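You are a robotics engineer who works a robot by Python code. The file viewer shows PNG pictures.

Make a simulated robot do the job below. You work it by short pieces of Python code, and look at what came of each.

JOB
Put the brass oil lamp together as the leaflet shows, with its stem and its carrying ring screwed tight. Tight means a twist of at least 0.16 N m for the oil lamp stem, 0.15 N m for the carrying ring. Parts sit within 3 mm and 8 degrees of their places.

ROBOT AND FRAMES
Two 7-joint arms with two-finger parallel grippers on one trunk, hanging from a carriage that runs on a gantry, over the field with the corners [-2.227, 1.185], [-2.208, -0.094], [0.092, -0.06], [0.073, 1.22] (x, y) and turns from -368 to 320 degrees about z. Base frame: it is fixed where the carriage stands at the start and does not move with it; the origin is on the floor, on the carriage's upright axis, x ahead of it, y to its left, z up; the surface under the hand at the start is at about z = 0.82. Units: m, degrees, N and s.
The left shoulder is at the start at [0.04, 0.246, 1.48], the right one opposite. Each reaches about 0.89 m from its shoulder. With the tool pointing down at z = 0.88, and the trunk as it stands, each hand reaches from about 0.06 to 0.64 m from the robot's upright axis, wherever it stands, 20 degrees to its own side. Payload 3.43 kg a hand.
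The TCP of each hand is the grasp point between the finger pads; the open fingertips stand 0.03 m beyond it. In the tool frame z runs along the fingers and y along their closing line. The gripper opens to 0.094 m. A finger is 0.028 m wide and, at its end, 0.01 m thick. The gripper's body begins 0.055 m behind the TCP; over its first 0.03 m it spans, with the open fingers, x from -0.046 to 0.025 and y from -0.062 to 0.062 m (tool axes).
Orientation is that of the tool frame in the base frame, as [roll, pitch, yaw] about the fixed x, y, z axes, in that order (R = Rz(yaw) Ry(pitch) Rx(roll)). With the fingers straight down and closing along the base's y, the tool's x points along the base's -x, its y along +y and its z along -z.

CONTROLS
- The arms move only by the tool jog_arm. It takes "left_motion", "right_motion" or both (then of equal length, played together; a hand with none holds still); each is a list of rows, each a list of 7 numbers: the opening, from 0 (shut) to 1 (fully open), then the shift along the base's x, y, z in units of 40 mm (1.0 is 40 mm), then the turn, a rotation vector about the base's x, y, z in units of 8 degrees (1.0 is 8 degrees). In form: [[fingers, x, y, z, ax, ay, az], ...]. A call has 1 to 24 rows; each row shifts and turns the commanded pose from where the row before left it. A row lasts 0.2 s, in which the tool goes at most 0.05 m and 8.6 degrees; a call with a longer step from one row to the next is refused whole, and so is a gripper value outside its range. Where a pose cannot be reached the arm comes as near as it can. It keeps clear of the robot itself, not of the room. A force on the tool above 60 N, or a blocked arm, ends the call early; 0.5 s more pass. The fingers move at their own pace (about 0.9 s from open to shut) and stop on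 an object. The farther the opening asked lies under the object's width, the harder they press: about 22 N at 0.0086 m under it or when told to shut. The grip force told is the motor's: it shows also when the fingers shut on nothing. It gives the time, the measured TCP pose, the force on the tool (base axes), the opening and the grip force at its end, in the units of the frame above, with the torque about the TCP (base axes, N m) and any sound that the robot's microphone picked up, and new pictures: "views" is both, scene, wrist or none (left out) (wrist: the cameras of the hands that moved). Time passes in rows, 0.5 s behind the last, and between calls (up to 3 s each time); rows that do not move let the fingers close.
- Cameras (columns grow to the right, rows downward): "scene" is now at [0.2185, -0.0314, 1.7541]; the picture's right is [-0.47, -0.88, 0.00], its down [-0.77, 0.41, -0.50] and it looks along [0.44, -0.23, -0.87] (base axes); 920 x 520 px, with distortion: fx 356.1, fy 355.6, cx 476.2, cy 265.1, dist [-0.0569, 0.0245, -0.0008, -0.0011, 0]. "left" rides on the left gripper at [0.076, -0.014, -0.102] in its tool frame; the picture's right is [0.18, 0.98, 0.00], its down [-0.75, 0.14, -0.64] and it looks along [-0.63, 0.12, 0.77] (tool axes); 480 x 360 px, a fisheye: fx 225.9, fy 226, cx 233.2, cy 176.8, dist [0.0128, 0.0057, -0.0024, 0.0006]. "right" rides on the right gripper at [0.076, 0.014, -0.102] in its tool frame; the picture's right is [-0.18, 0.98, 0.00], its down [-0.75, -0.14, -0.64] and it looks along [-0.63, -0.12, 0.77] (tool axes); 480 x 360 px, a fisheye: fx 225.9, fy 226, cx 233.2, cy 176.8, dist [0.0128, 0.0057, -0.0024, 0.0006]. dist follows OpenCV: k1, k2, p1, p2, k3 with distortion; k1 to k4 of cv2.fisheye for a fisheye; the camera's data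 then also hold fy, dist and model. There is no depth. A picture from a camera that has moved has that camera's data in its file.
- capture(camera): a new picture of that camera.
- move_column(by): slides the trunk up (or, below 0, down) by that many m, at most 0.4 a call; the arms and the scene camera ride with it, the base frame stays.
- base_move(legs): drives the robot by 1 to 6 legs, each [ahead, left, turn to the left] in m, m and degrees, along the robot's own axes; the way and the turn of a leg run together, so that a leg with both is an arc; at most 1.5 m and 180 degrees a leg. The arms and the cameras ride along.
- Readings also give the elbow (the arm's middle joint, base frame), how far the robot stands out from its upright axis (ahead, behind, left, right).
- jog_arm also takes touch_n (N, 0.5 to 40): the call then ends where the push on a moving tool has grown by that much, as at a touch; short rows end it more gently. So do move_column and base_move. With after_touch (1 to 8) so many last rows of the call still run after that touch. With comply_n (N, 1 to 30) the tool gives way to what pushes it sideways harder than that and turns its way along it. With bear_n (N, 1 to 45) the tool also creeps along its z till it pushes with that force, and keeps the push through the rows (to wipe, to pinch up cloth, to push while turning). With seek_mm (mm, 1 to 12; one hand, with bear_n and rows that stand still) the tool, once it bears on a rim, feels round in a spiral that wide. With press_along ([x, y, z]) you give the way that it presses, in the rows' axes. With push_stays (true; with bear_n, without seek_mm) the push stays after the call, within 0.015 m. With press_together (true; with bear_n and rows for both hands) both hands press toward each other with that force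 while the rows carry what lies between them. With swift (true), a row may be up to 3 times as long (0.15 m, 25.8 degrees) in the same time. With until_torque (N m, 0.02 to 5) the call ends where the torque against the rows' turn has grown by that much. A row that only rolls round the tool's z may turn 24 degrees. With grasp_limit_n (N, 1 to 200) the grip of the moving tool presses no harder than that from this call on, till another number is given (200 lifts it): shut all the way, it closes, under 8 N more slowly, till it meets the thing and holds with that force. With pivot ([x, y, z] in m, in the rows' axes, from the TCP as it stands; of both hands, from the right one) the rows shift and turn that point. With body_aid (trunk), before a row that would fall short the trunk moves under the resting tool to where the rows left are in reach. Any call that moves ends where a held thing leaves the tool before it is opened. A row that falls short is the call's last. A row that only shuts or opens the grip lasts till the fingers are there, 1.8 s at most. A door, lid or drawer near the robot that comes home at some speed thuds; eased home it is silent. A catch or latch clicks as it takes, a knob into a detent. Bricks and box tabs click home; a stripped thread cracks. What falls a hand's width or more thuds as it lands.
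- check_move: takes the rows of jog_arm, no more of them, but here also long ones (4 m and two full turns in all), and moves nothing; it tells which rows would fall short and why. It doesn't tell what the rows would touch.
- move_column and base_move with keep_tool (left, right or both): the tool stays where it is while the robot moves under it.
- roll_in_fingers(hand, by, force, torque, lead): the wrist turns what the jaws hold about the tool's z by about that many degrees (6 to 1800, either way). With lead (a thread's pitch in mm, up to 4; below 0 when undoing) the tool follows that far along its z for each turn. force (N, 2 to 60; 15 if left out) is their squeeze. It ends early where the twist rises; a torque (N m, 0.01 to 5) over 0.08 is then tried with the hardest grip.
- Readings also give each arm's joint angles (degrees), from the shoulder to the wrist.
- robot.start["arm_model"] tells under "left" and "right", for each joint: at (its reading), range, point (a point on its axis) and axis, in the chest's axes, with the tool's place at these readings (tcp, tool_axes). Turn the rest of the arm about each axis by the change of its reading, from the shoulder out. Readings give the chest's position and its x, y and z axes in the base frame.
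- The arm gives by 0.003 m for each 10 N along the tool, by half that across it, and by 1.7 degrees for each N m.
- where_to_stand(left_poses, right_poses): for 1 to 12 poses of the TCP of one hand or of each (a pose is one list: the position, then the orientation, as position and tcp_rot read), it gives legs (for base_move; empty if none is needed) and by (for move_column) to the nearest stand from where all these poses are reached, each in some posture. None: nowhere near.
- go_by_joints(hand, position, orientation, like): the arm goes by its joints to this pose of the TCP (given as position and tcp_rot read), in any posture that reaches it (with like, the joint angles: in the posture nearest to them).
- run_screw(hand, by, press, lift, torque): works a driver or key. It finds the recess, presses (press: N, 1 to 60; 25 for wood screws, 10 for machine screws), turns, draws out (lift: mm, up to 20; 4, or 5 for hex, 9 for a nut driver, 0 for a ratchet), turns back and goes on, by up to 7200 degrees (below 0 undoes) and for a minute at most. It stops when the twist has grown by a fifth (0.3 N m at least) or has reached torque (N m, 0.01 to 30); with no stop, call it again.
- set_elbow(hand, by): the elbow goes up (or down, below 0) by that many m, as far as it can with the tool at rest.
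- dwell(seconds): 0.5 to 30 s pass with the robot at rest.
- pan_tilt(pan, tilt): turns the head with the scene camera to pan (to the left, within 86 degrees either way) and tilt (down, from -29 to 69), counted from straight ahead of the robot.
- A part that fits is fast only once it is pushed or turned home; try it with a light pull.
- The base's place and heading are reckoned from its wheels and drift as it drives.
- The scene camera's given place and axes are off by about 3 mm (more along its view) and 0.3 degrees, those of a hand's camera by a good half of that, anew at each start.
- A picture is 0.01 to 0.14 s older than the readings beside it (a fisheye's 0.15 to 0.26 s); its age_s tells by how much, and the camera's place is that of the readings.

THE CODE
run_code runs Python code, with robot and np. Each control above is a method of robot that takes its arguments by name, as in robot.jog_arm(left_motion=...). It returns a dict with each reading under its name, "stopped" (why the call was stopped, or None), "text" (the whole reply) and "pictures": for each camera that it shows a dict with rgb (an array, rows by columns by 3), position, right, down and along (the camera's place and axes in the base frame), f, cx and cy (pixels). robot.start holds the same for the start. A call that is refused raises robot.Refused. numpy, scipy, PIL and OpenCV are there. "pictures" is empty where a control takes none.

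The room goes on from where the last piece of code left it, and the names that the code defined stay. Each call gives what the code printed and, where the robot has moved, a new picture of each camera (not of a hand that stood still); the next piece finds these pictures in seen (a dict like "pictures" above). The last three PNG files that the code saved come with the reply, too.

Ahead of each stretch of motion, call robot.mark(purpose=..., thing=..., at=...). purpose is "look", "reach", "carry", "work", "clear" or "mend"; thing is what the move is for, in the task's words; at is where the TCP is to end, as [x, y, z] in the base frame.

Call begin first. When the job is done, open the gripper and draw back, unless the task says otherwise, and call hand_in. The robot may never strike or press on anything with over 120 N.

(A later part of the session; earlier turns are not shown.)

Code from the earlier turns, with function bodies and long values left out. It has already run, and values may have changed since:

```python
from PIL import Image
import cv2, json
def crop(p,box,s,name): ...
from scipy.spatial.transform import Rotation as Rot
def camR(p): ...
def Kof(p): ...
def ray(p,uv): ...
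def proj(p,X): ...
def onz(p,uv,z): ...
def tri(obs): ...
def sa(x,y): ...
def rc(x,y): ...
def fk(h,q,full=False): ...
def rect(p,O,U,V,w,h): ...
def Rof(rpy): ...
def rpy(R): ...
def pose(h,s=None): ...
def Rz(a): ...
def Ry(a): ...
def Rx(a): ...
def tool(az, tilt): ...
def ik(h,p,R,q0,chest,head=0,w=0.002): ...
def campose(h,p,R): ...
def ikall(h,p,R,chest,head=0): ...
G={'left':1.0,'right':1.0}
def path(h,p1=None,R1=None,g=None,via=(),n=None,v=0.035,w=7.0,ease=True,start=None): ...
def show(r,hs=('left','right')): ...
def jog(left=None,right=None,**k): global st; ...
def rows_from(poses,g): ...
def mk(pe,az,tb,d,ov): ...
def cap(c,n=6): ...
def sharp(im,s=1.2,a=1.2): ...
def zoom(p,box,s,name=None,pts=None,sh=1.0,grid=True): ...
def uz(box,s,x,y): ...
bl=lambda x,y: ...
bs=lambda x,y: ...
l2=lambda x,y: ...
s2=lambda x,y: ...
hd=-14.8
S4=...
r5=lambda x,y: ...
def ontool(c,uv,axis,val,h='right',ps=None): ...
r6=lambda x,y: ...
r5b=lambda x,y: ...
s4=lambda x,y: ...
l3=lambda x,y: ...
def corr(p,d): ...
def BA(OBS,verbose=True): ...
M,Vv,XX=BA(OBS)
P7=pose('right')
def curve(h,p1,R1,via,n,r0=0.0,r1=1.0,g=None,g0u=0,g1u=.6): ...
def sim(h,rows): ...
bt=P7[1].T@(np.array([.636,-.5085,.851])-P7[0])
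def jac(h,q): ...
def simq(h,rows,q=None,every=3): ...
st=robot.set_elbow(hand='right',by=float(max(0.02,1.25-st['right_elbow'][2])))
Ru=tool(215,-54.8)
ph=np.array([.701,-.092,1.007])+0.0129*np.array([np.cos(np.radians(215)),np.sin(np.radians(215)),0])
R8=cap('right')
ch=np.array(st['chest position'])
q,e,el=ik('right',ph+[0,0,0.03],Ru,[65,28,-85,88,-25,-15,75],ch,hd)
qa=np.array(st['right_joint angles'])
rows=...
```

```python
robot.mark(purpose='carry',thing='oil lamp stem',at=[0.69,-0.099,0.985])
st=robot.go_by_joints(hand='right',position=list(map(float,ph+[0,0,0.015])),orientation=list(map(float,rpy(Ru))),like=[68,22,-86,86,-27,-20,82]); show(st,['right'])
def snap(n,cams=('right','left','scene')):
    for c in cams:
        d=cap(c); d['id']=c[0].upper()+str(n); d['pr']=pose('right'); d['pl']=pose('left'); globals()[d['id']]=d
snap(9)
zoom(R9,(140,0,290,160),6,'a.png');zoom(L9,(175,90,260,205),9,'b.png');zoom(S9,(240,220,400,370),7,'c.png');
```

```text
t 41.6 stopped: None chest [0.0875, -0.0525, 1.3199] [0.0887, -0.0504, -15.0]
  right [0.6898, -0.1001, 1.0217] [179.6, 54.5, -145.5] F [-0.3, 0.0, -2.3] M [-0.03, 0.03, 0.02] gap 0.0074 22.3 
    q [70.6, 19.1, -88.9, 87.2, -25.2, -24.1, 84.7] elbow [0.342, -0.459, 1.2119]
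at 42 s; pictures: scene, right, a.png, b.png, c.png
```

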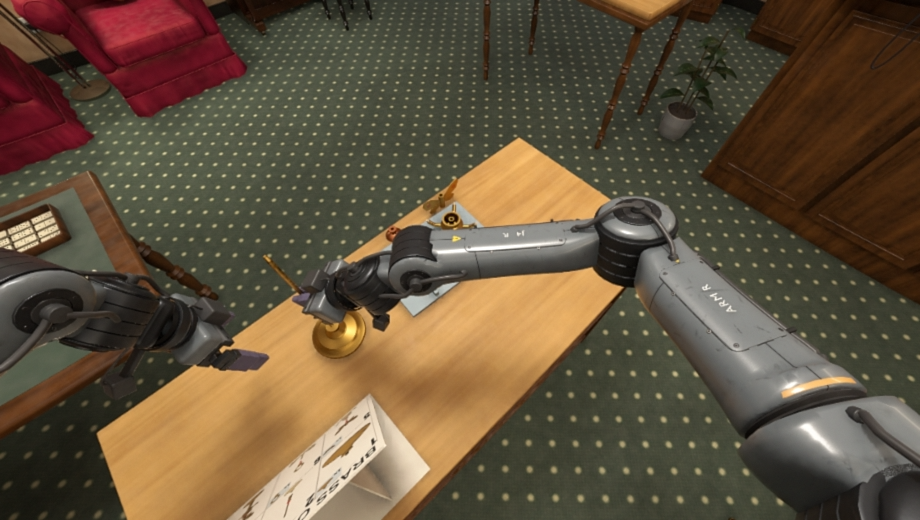

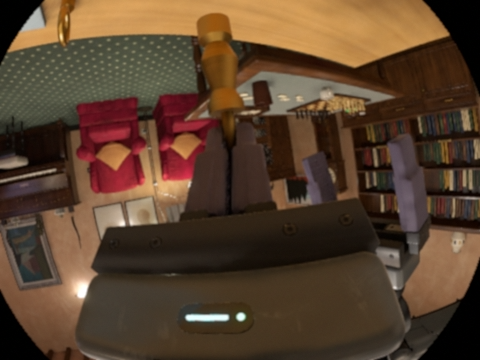

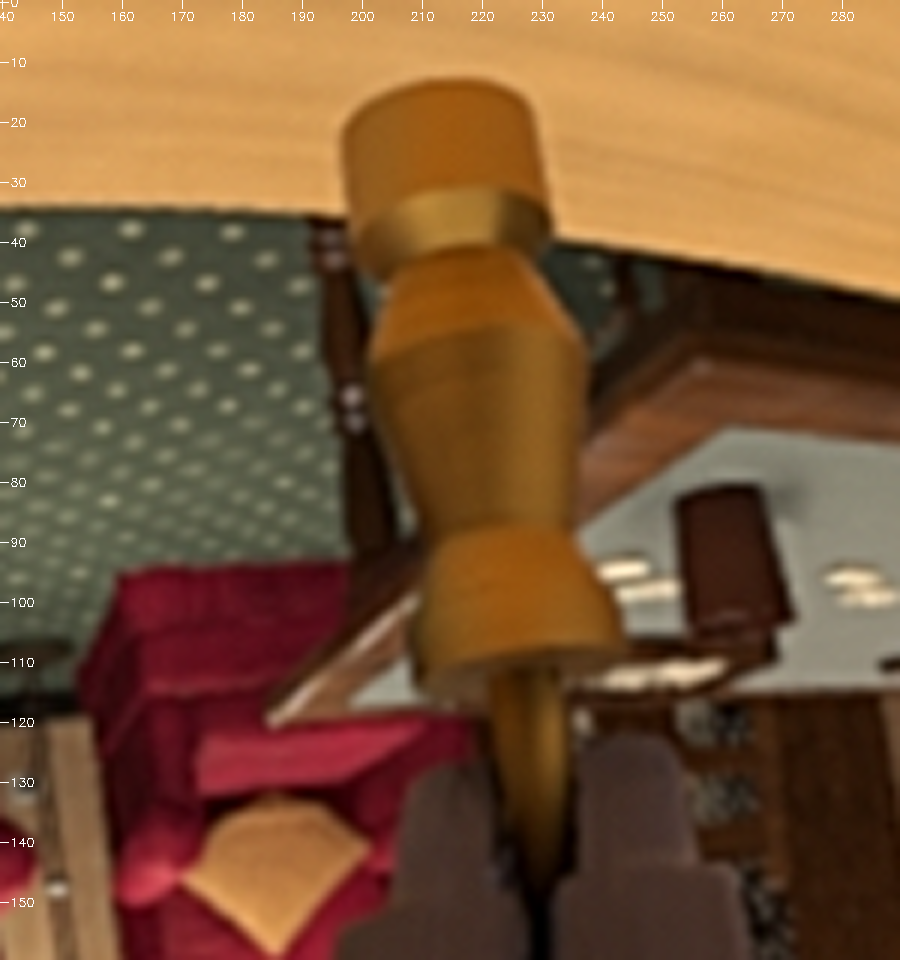

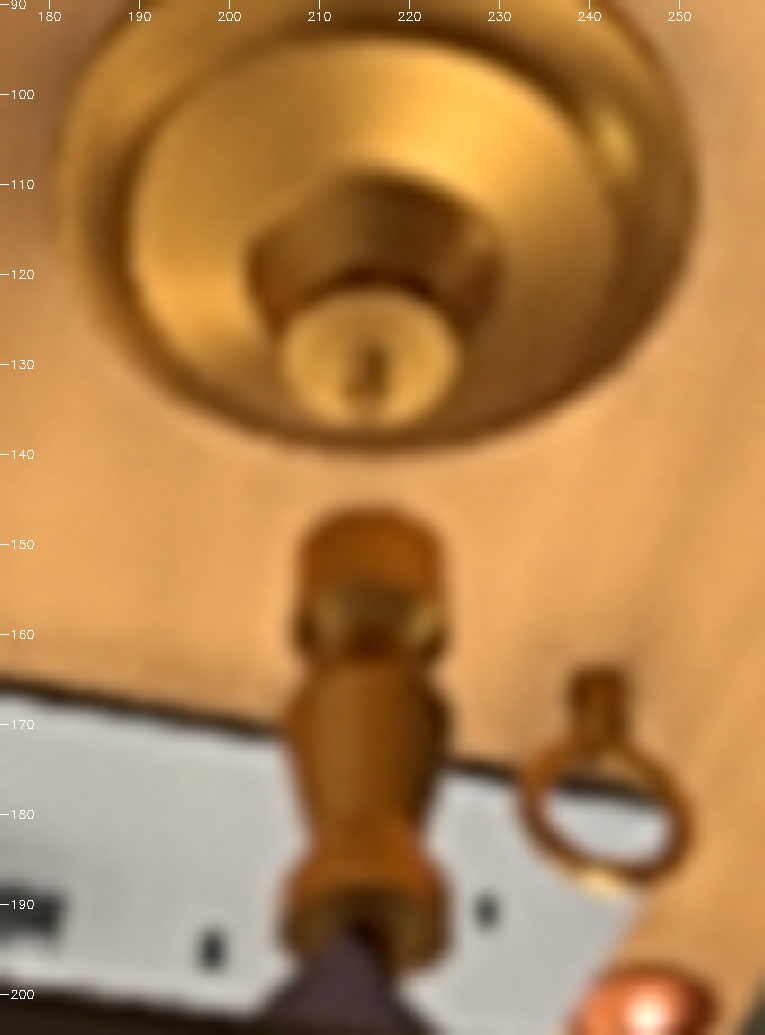

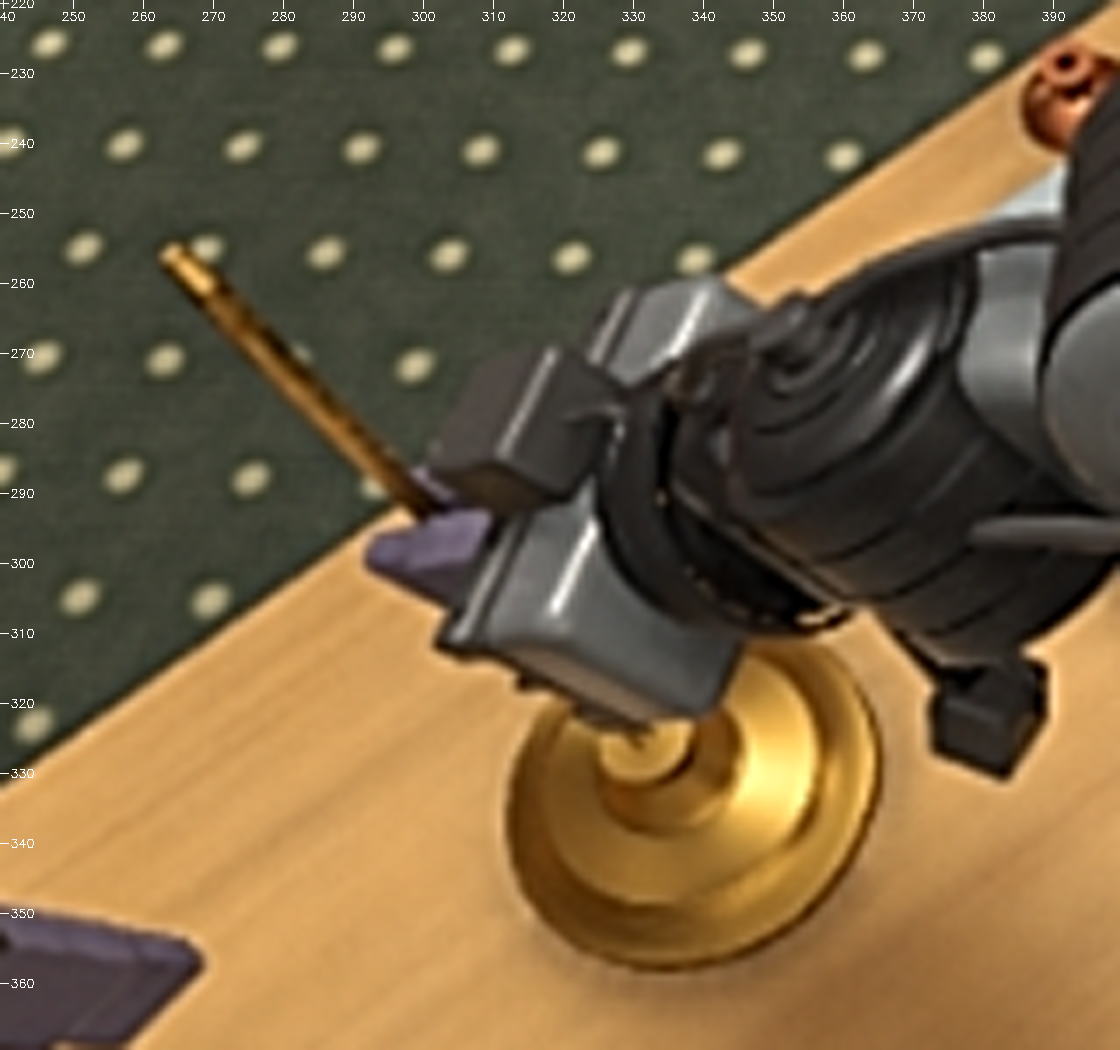

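```python
def cc(c): return corr(c,M[c['id'][0]])
def plane(c,uv):
    c=cc(c); d=ray(c,uv); n=np.array([-d[1],d[0]]); n/=np.linalg.norm(n); return n,n@c['position'][:2]
def lat(c,uv,X):
    n,k=plane(c,uv); c=cc(c); d=ray(c,uv); t=np.linalg.norm(np.array(X[:2])-c['position'][:2])/np.hypot(*d[:2])
    return 'off %.2f mm along %s, z %.4f'%((k-n@X[:2])*1000,np.round(n,2),c['position'][2]+t*d[2])
l9=lambda x,y:uz((175,90),9,x,y); s9=lambda x,y:uz((240,220),7,x,y); r9=lambda x,y:uz((140,0),6,x,y)
B=XX['boss']
for n,xy in [('boss',(370,357)),('rim',(377,190)),('base',(371.5,560)),('base top',(370,630)),('bulge',(368,735)),('collar',(364,935))]: print('L',n,lat(L9,l9(*xy),B))
for n,xy in [('tip',(172,256)),('rod',(300,386)),('rod',(405,492))]: print('S',n,lat(S9,s9(*xy),B))
for n,xy in [('base',(439,125)),('bulge',(477,355)),('collar',(520,662))]: print('R',n,lat(R9,r9(*xy),B),ontool(cc(R9),r9(*xy),1,0))
p,R=pose('right'); print('kin bottom',p+R@bt,'axis',R@P7[1].T@np.array([.035,.9994,0]))
Image.fromarray(np.hstack([zoom(S4,(305,300,370,365),9,pts=[B+.0153*np.array([np.cos(a),np.sin(a),0]) for a in np.arange(0,6.28,.3)]),zoom(S9,(305,300,370,365),9)])).save('a.png')
```

```text
L boss off 0.90 mm along [0.98 0.19], z 0.8673
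L rim off 0.97 mm along [0.98 0.19], z 0.8171
L base off 2.19 mm along [0.98 0.19], z 0.9161
L base top off 2.25 mm along [0.98 0.19], z 0.9307
L bulge off 2.33 mm along [0.98 0.19], z 0.9508
L collar off 2.34 mm along [0.98 0.19], z 0.9848
S tip off -0.64 mm along [-0.12  0.99], z 1.1519
S rod off -0.60 mm along [-0.12  0.99], z 1.0944
S rod off -0.62 mm along [-0.12  0.99], z 1.0387
R base off 1.72 mm along [-0.49  0.87], z 0.9142 [0.0795 0.     0.0972]
R bulge off 1.78 mm along [-0.49  0.87], z 0.9478 [0.0482 0.     0.0776]
R collar off 1.12 mm along [-0.48  0.88], z 0.9852 [0.0155 0.     0.0475]
kin bottom [ 0.7001 -0.0933  0.9111] axis [0.0055 0.0012 1.    ]
at 42 s; pictures: a.png
```

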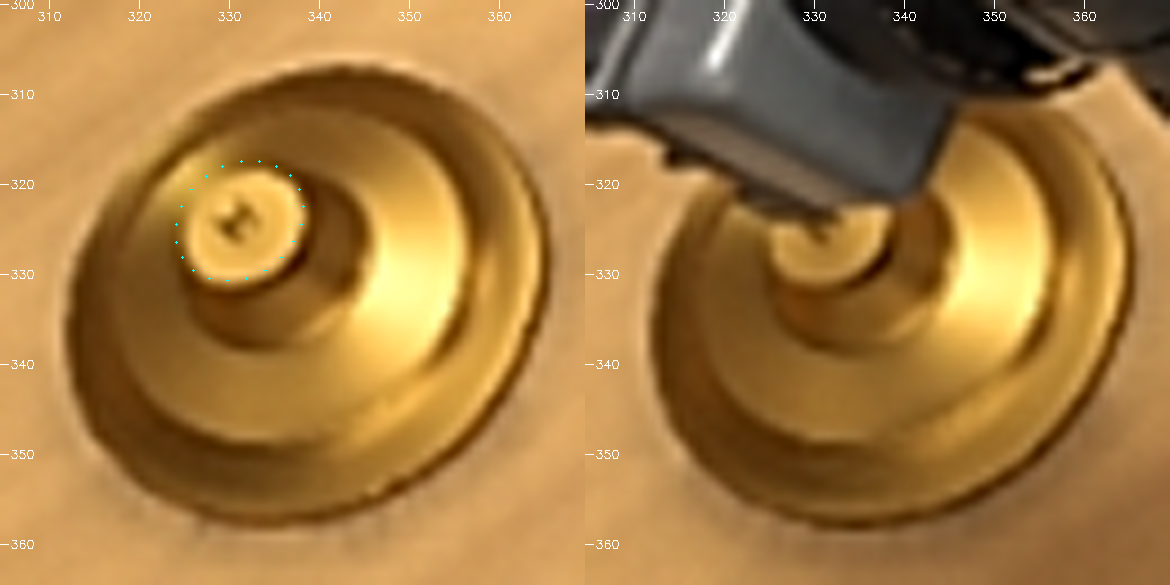

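```python
print(lat(S4,uz((305,300),9,241,224),B))
def step(h,d,n=None,g=None,rv=(0,0,0)):
    d=np.array(d,float); n=n or max(1,int(np.ceil(np.linalg.norm(d)/.01)))
    return [[float(G[h] if g is None else g)]+list(map(float,d/n/.04))+list(map(float,np.array(rv)/n/8)) for _ in range(n)]
jog(right=step('right',(-0.0013,0.0002,-0.029),4))
snap(10)
Image.fromarray(np.hstack([zoom(R10,(180,0,250,70),9),zoom(L10,(185,105,245,175),9)])).save('a.png'); zoom(S10,(240,220,400,370),7,'c.png');
```

```text
off 0.53 mm along [-0.12  0.99], z 0.8691
t 42.9 stopped: None chest [0.0875, -0.0526, 1.3199] [0.0887, -0.0504, -15.0]
  right [0.6909, -0.0987, 0.9921] [179.6, 54.5, -145.5] F [0.1, -0.2, -2.8] M [-0.04, 0.01, -0.04] gap 0.0074 21.6 
    q [67.9, 18.2, -90.2, 84.6, -21.6, -23.5, 81.5] elbow [0.3418, -0.4502, 1.1944]
  {"right joints allow a turn about the tool's z of": [160.0, -300.0]}
at 43 s; pictures: scene, right, a.png, c.png
```

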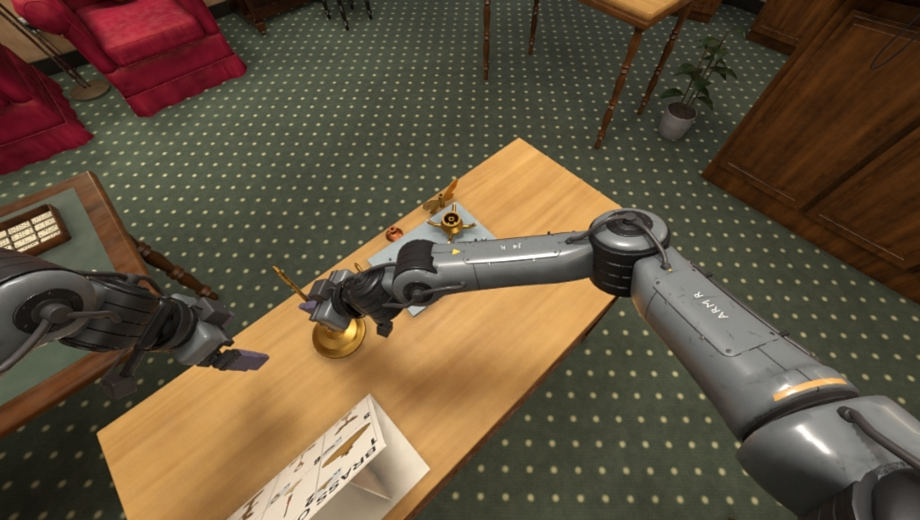

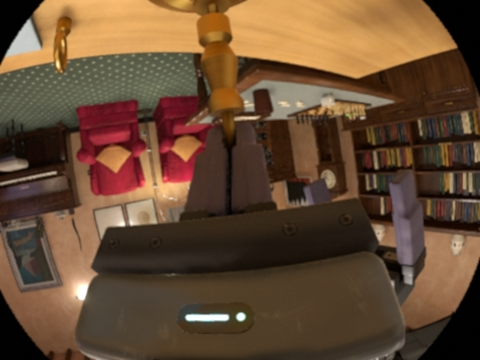

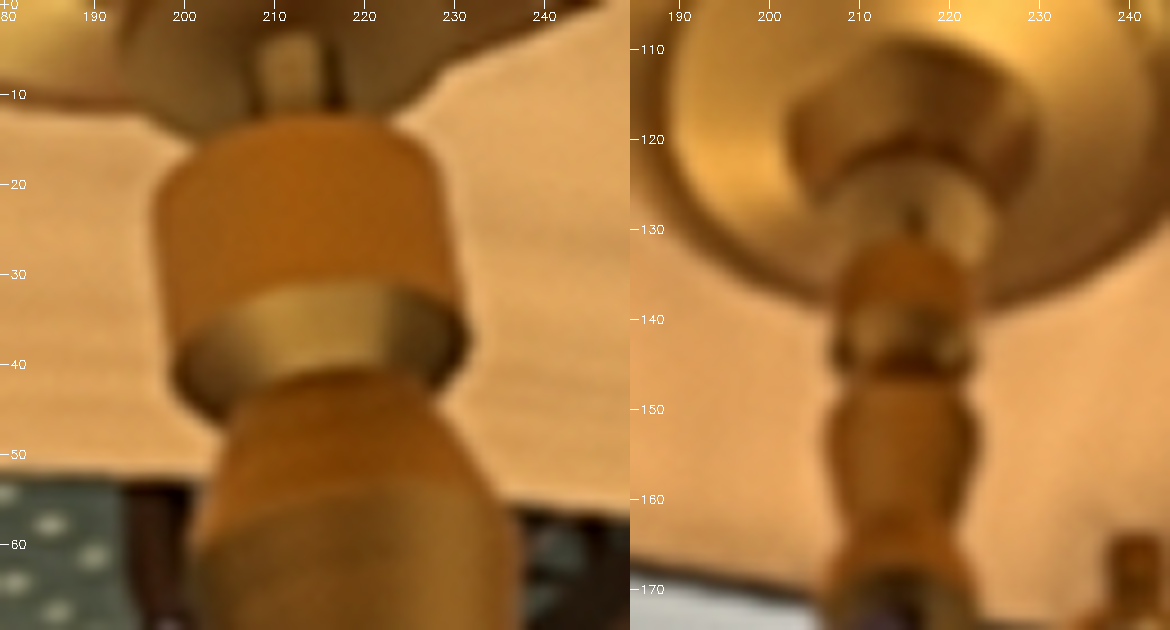

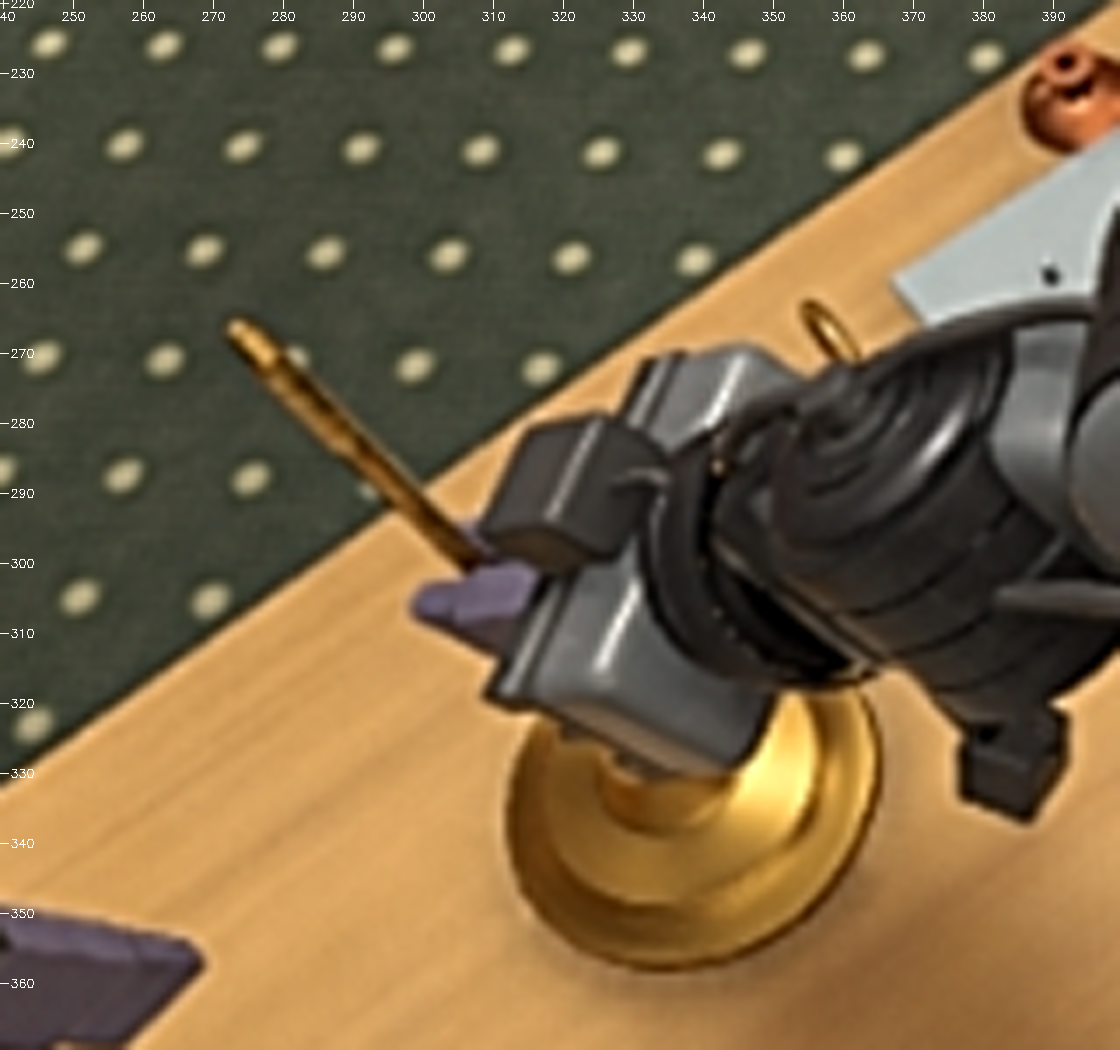

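```python
r10=lambda x,y:uz((180,0),9,x,y); l10=lambda x,y:uz((185,105),9,x-630,y)
from scipy.ndimage import map_coordinates
def unwrap(c,X,z0,z1,w=0.025,s=8,name=None,lines=(0,)):
    # picture resampled on the upright plane through X that faces the camera; s px per mm; returns image and lateral axis
    k=cc(c); d=np.array(X[:2])-k['position'][:2]; d/=np.linalg.norm(d); n=np.array([d[1],-d[0]])
    a,z=np.meshgrid(np.arange(-w,w,.001/s),np.arange(z1,z0,-.001/s))
    Q=np.stack([X[0]+a*n[0],X[1]+a*n[1],z],-1); m=proj(k,Q.reshape(-1,3)).reshape(*a.shape,2).astype(np.float32)
    im=cv2.remap(sharp(c['rgb'],1.2,.8),m[...,0],m[...,1],cv2.INTER_CUBIC)
    im=(255*(im/255.)**.8).astype(np.uint8)
    for l in lines:
        x=int(round((w*1000+l)*s)); im[::4,x]=(0,255,255)
    for zz in np.arange(np.ceil(z0*200)/200,z1,.005):
        y=int(round((z1-zz)*1000*s)); cv2.line(im,(0,y),(8,y),(255,255,255),1); cv2.putText(im,'%.3f'%zz,(10,y+4),0,.4,(255,255,255),1)
    print(c['id'],'picture right =',np.round(n,2))
    if name: Image.fromarray(im).save(name)
    return im
B2=B+[0.0008,0.0006,0]
Image.fromarray(np.hstack([unwrap(R10,B2,.855,.96,s=9,lines=(0,-12,12,-3,3)),unwrap(L10,B2,.855,.96,s=9,lines=(0,-12,12,-15,15))])).save('a.png')
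for n,xy in [('stud',(295,75)),('base',(298,200)),('base2',(320,350))]: print(n,lat(R10,r10(*xy),B))
for n,xy in [('base',(905,290)),('bulge',(904,440))]: print(n,lat(L10,l10(*xy),B))
```

```text
R10 picture right = [ 0.48 -0.88]
L10 picture right = [-0.98 -0.19]
stud off 2.84 mm along [-0.49  0.87], z 0.8726
base off 1.45 mm along [-0.48  0.88], z 0.8861
base2 off 1.29 mm along [-0.48  0.88], z 0.9012
base off 0.33 mm along [0.98 0.19], z 0.8848
bulge off 0.97 mm along [0.98 0.19], z 0.9193
at 43 s; pictures: a.png
```

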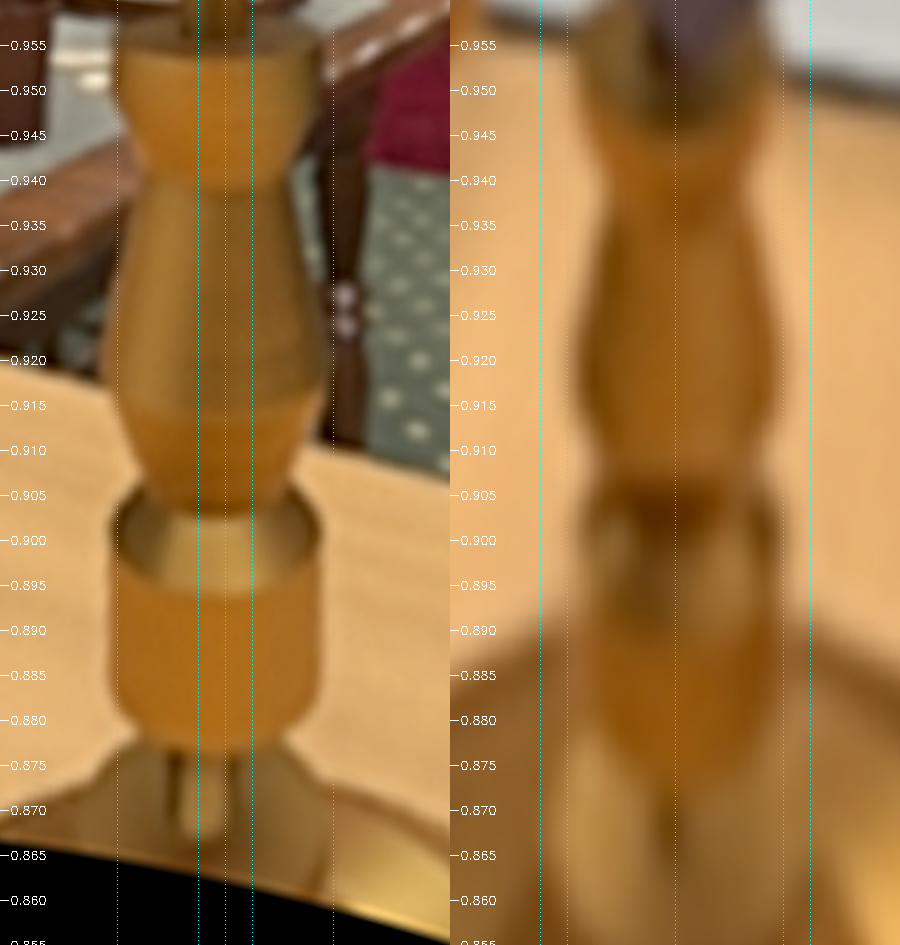

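```python
jog(right=step('right',(0,0.0015,-0.0005),1)+step('right',(0,0,-0.014),12),touch_n=4)
snap(11)
Image.fromarray(np.hstack([unwrap(R11,B2,.855,.96,s=9,lines=(0,-12,12,-3,3)),unwrap(L11,B2,.855,.96,s=9,lines=(0,-12,12,-15,15))])).save('a.png')
print(st['text'][-400:])
```

```text
t 45.9 stopped: stopped in row 13 (right hand): the force on the tool changed by as much as was asked; the commanded pose now lies on the row's line, as far along as the tool got chest [0.0876, -0.0524, 1.3199] [0.0887, -0.0504, -15.0]
  right [0.6895, -0.0977, 0.9809] [179.9, 54.7, -145.2] F [-0.1, -0.1, -2.4] M [0.02, -0.01, 0.03] gap 0.0074 22.1 
    q [66.8, 18.0, -90.6, 83.8, -20.0, -23.3, 80.1] elbow [0.3426, -0.4528, 1.1916]
  {"right joints allow a turn about the tool's z of": [160.0, -300.0], 'stopped in row 13 (right hand)': "the force on the tool changed by as much as was asked; the commanded pose now lies on the row's line, as far along as the tool got"}
R11 picture right = [ 0.47 -0.88]
L11 picture right = [-0.98 -0.19]
y, heading: [0.0887, -0.0504, -15.0]
stands out: [0.625, 0.094, 0.527, 0.387]
chest position: [0.0876, -0.0524, 1.3199]
chest axes: [[0.9669, -0.2552, -0.0001], [0.2552, 0.9669, 0.0], [0.0001, -0.0001, 1.0]]
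head pan, tilt: [-28.2, 60.2]
stopped in row 13 (right hand): the force on the tool changed by as much as was asked; the commanded pose now lies on the row's line, as far along as the tool got
at 46 s; pictures: scene, right, a.png
```

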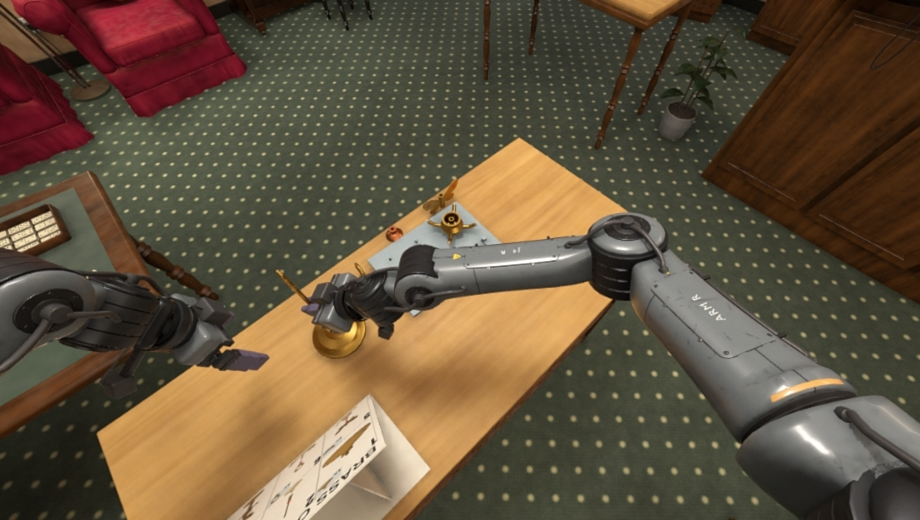

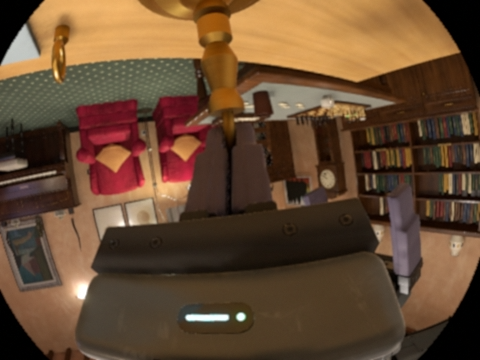

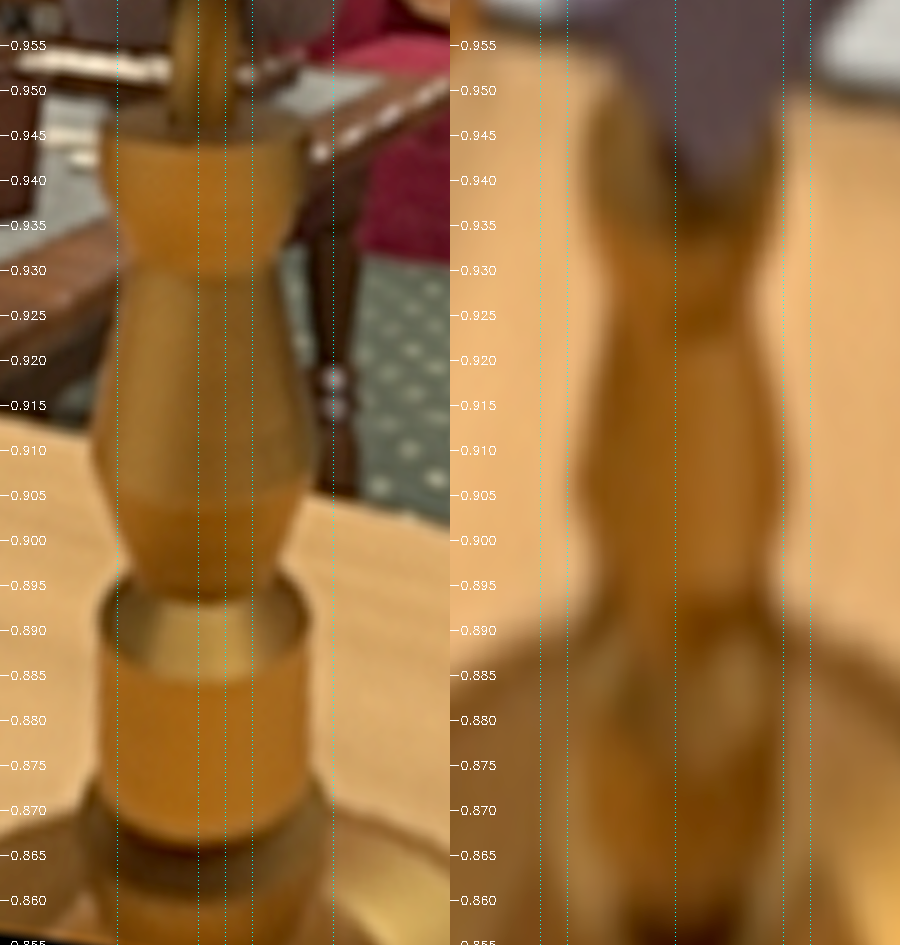

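```python
pt=np.array([0.7018,-0.0912,1.098]); Rt=tool(45,0)
rowsL=curve('left',pt,Rt,[(0.72,-0.01,1.10),(0.735,-0.055,1.10)],11,r1=.8,g=0.35,g1u=.8)
rowsR=step('right',(0,0,-0.0013),11)
simq('left',rowsL)
c=robot.check_move(left_motion=rowsL,right_motion=rowsR); print(c['text'])
if 'every row' in c['text']:
    robot.mark(purpose='reach',thing='oil lamp stem',at=list(map(float,pt)))
    jog(left=rowsL,right=rowsR)
    snap(12)
    zoom(L12,(160,90,320,230),6,'a.png'); zoom(S12,(190,180,350,340),6,'c.png')
```

```text
1 [ 93.  41. -95.  87. -77.   4.  62.] [0.5066 0.2972 1.3325]
4 [ 98.  31. -99.  76. -81.   9.  42.] [0.5207 0.2424 1.3568]
7 [ 101.   20. -103.   64.  -84.   14.   22.] [0.5249 0.1756 1.3751]
10 [ 102.   13. -105.   61.  -85.   16.   17.] [0.5217 0.1351 1.3795]
11 [ 101.   13. -105.   61.  -85.   16.   18.] [0.5214 0.1331 1.3793]
every row is in reach
t 48.4 stopped: None chest [0.0877, -0.0526, 1.3202] [0.0887, -0.0504, -15.0]
  left [0.7023, -0.0904, 1.0997] [179.9, -0.1, 45.3] F [-0.6, 0.9, -1.1] M [0.0, 0.01, 0.04] gap 0.0324 0.1 
    q [108.4, 11.1, -118.4, 66.1, -74.5, 26.2, 24.2] elbow [0.5144, 0.1303, 1.4127]
  right [0.6894, -0.0977, 0.9809] [180.0, 54.7, -145.2] F [1.3, 0.0, -0.6] M [-0.04, 0.03, -0.03] gap 0.0074 21.7 
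    q [66.7, 17.9, -90.7, 83.8, -19.9, -23.4, 80.0] elbow [0.3426, -0.4528, 1.1916]
  {"left joints allow a turn about the tool's z of": [210.0, -150.0], "right joints allow a turn about the tool's z of": [160.0, -300.0]}
at 48 s; pictures: scene, left, a.png, c.png
```

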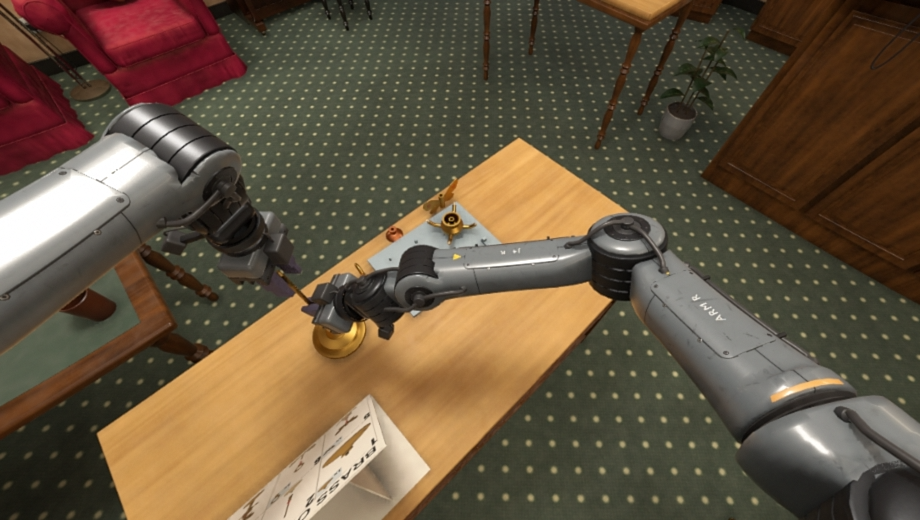

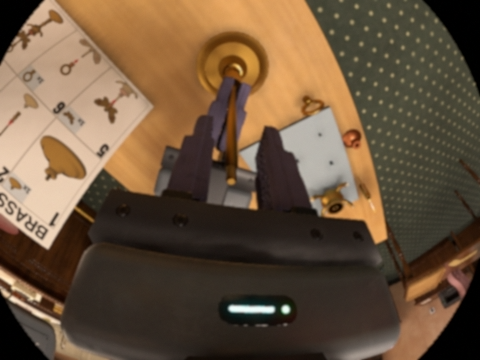

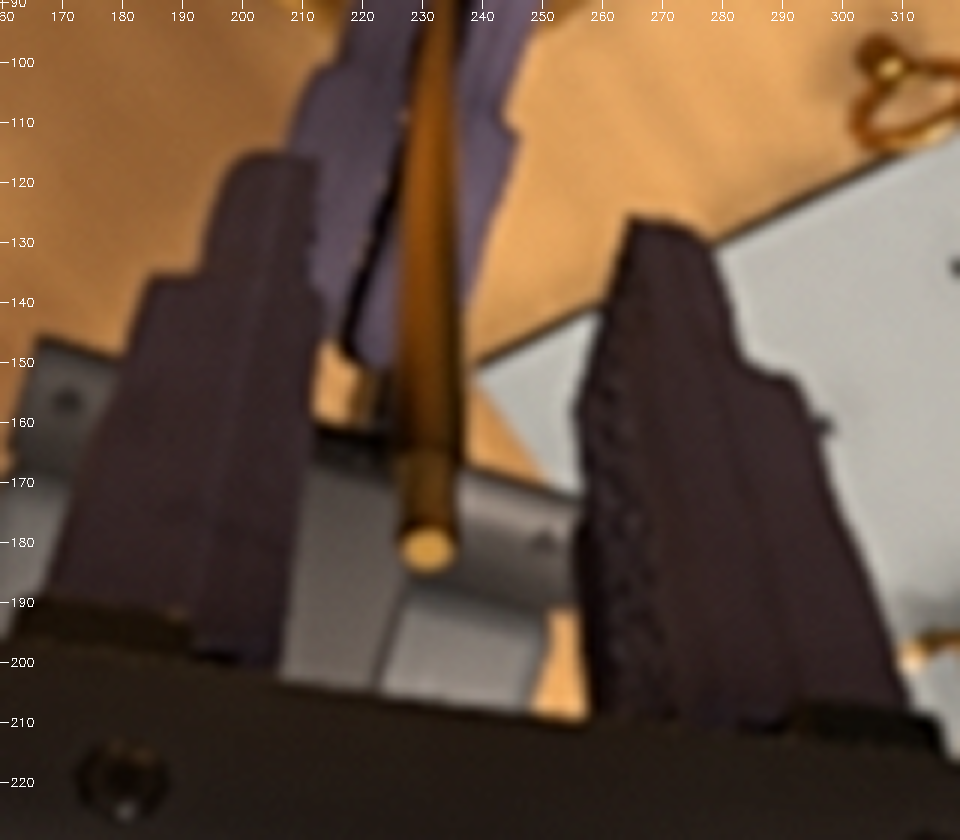

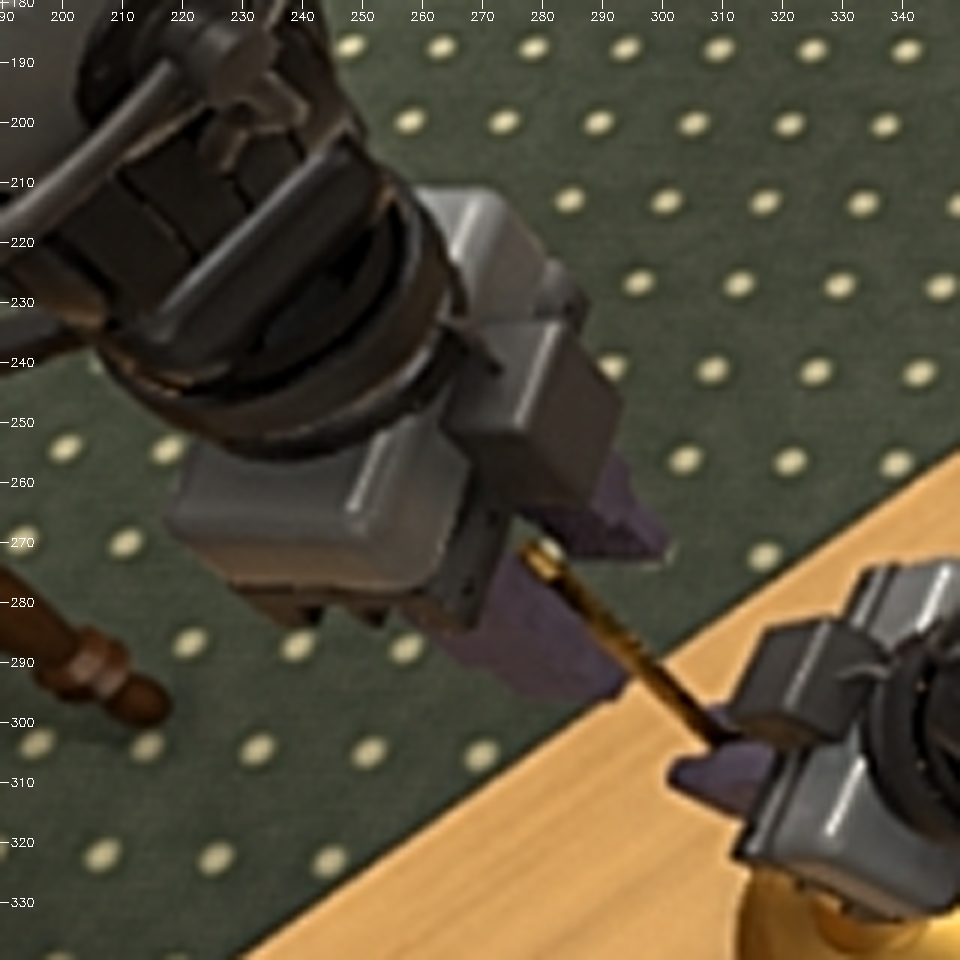

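```python
l12=lambda x,y:uz((160,90),6,x,y); s12=lambda x,y:uz((190,180),6,x,y)
p,R=pose('left'); c=cc(L12)
print('cam in tool',R.T@(L12['position']-p),R.T@(c['position']-p))
X,res=tri([(c,l12(427,548)),(cc(S12),s12(531,550))]); print(X,res,R.T@(X-p))
print('tips',ontool(c,l12(317,158),2,.03,'left'),ontool(c,l12(627,216),2,.03,'left'))
print('rod',ontool(c,l12(427,548),0,0,'left'),ontool(c,l12(431,200),0,0,'left'),ontool(c,l12(436,20),0,0,'left'))
def circ(X,r,n=24): return [np.array(X)+r*np.array([np.cos(a),np.sin(a),0]) for a in np.linspace(0,2*np.pi,n,endpoint=False)]
zoom(c,(190,20,280,110),10,'a.png',pts=circ([p[0],p[1],.823],.06,48)+circ([p[0],p[1],.943],.0115));
```

```text
cam in tool [ 0.0758 -0.0141 -0.101 ] [ 0.0752 -0.015  -0.1002]
[ 0.6995 -0.0912  1.1095] [array([0.3, 0.2]), array([-0. ,  0.1])] [-0.0025 -0.0014 -0.0098]
tips [ 0.0144 -0.0167  0.03  ] [0.0138 0.0169 0.03  ]
rod [ 0.     -0.002  -0.0126] [ 0.     -0.0021  0.0538] [ 0.     -0.0017  0.1244]
at 48 s; pictures: a.png
```

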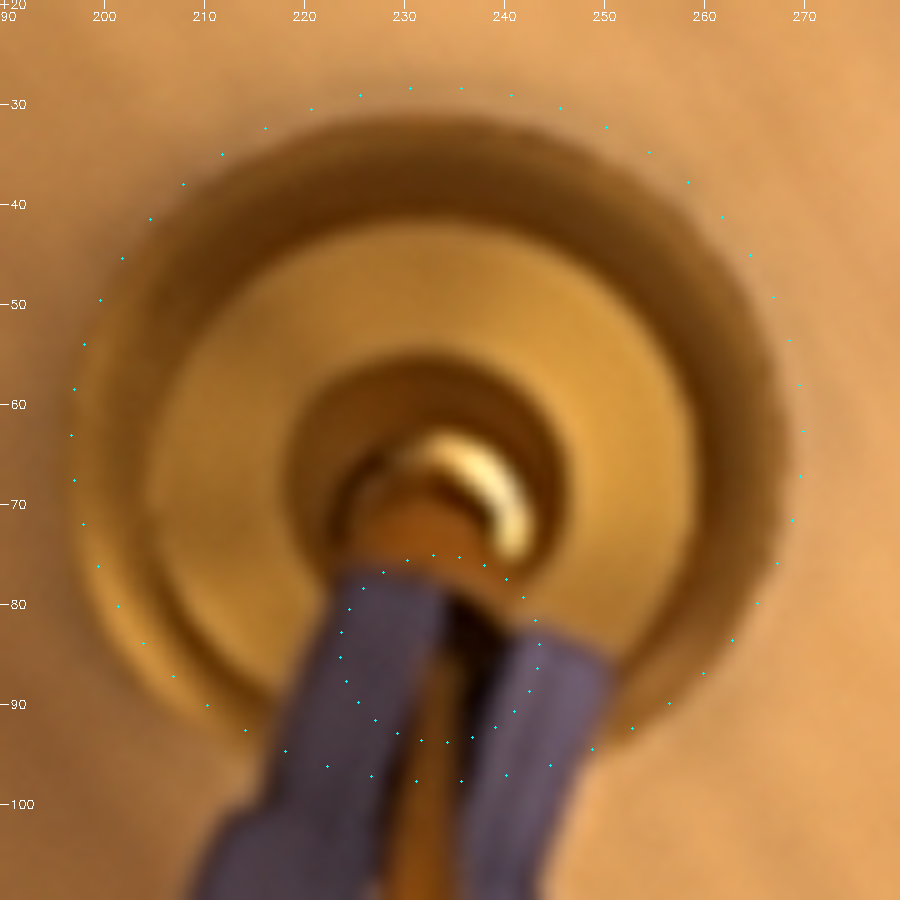

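```python
jog(left=step('left',(-0.003,-0.0012,-0.003),2,g=0.25)+step('left',(0,0,0),3,g=0))
print(st['right_wrist_force'])
if np.linalg.norm(st['left_mean force'])<6:
    robot.mark(purpose='reach',thing='oil lamp foot',at=[0.6865,-0.0998,0.887])
    jog(right=step('right',(0,0,0),3,g=0.6)+step('right',(-0.003,-0.002,-0.094),6,g=0.6))
    print(st['left_wrist_force'])
    snap(13)
    unwrap(R13,B2,.815,.915,w=.065,s=8,name='a.png',lines=(0,-15,15)); zoom(R13,(120,30,340,200),5,'b.png')
```

```text
t 50.0 stopped: None chest [0.0876, -0.0524, 1.3202] [0.0887, -0.0504, -15.0]
  left [0.6994, -0.0924, 1.0969] [180.0, -0.1, 44.8] F [-1.6, 1.3, 0.4] M [0.04, -0.02, 0.02] gap 0.0076 21.5 
    q [108.2, 11.2, -118.2, 66.9, -74.3, 25.8, 24.4] elbow [0.5135, 0.1331, 1.4107]
  {'left_mean force': [-0.98, 1.16, 0.56], 'right_mean force': [0.57, -0.39, 0.46], "left joints allow a turn about the tool's z of": [210.0, -150.0]}
[0.3, -1.4, 0.1]
t 53.1 stopped: None chest [0.0876, -0.0524, 1.3206] [0.0887, -0.0504, -15.0]
  right [0.6846, -0.0978, 0.8876] [180.0, 54.7, -145.2] F [0.0, 0.8, 0.5] M [0.01, 0.01, 0.01] gap 0.0559 0.1 
    q [59.5, 13.9, -96.0, 72.3, -8.9, -17.8, 73.0] elbow [0.3308, -0.4234, 1.1453]
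  {"right joints allow a turn about the tool's z of": [170.0, -290.0]}
[-1.0, 0.8, 1.4]
R13 picture right = [ 0.46 -0.89]
at 53 s; pictures: scene, right, left, a.png, b.png
```

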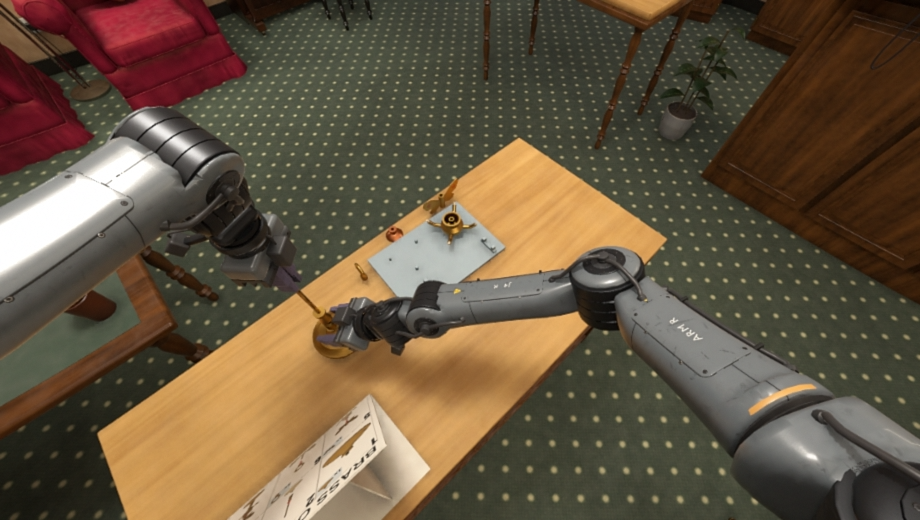

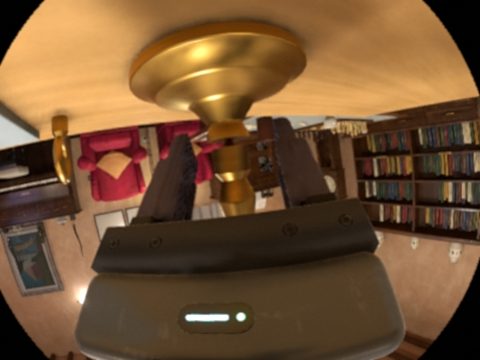

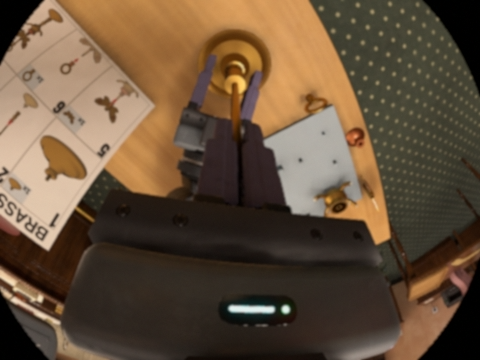

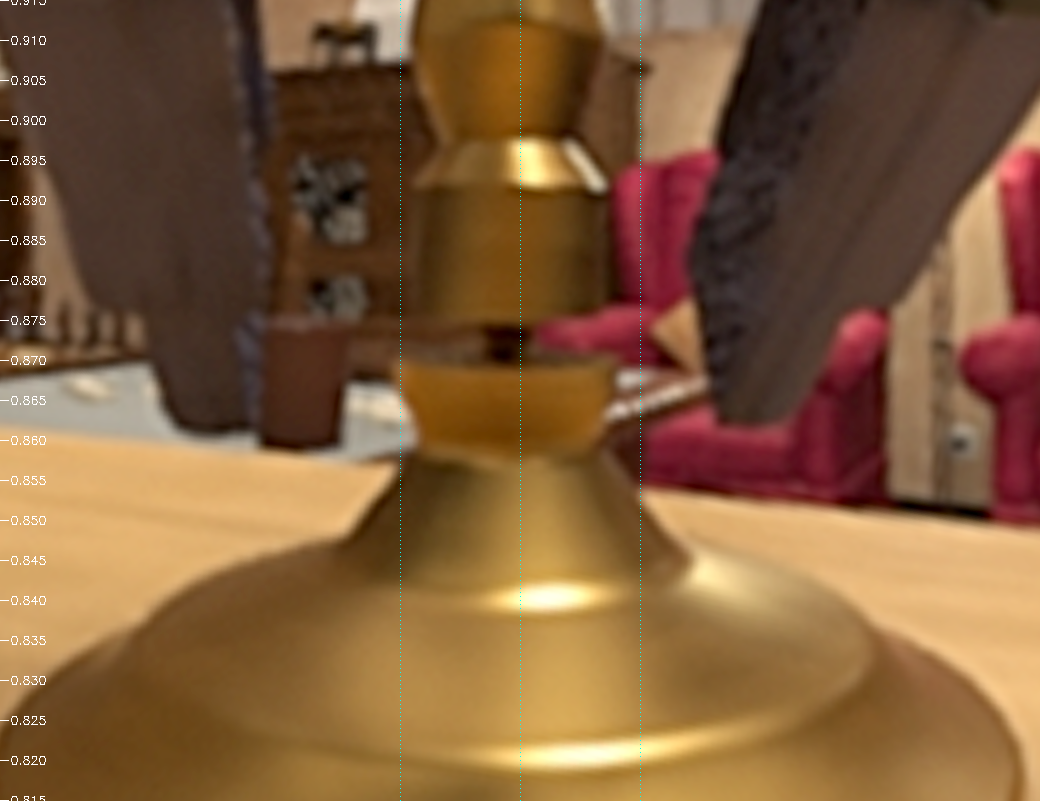

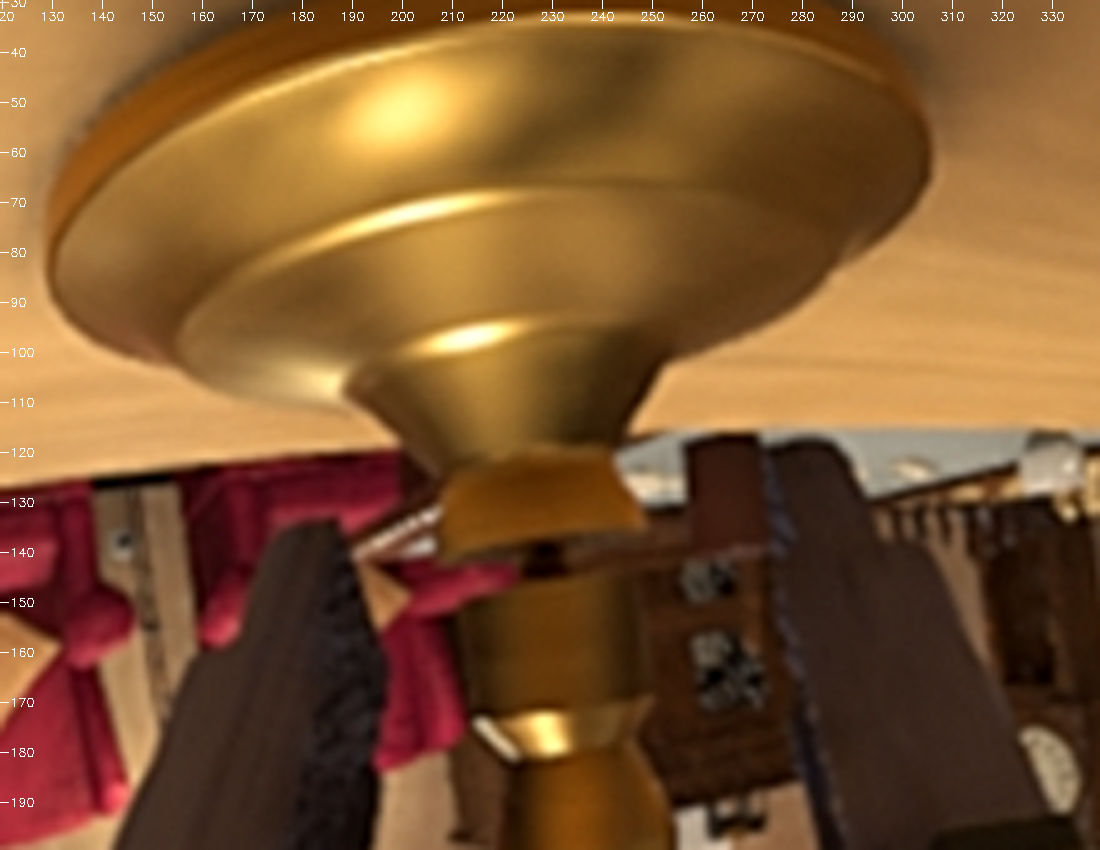

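```python
d=0.0031*np.array([.574,-.819,0])+0.002*np.array([.819,.574,0])+[0,0,-0.005]
jog(right=step('right',d,2,g=0.45)+step('right',(0,0,0),3,g=0))
print(st['left_wrist_force'])
snap(14)
unwrap(R14,B2,.84,.915,w=.05,s=9,name='a.png',lines=(0,-15,15));
```

```text
t 54.6 stopped: None chest [0.0876, -0.0524, 1.3205] [0.0887, -0.0504, -15.0]
  right [0.6886, -0.0983, 0.8843] [179.6, 55.0, -145.3] F [-1.1, 1.4, 5.5] M [-0.07, -0.1, -0.06] gap 0.0278 22.2 
    q [59.2, 13.6, -95.9, 71.2, -8.5, -16.9, 72.6] elbow [0.327, -0.4194, 1.1452]
  {'left_mean force': [-1.31, 0.83, 0.81], 'right_mean force': [-1.51, 0.5, 5.22], "right joints allow a turn about the tool's z of": [170.0, -290.0]}
[-1.3, 0.2, 0.9]
R14 picture right = [ 0.47 -0.88]
at 55 s; pictures: scene, right, a.png
```

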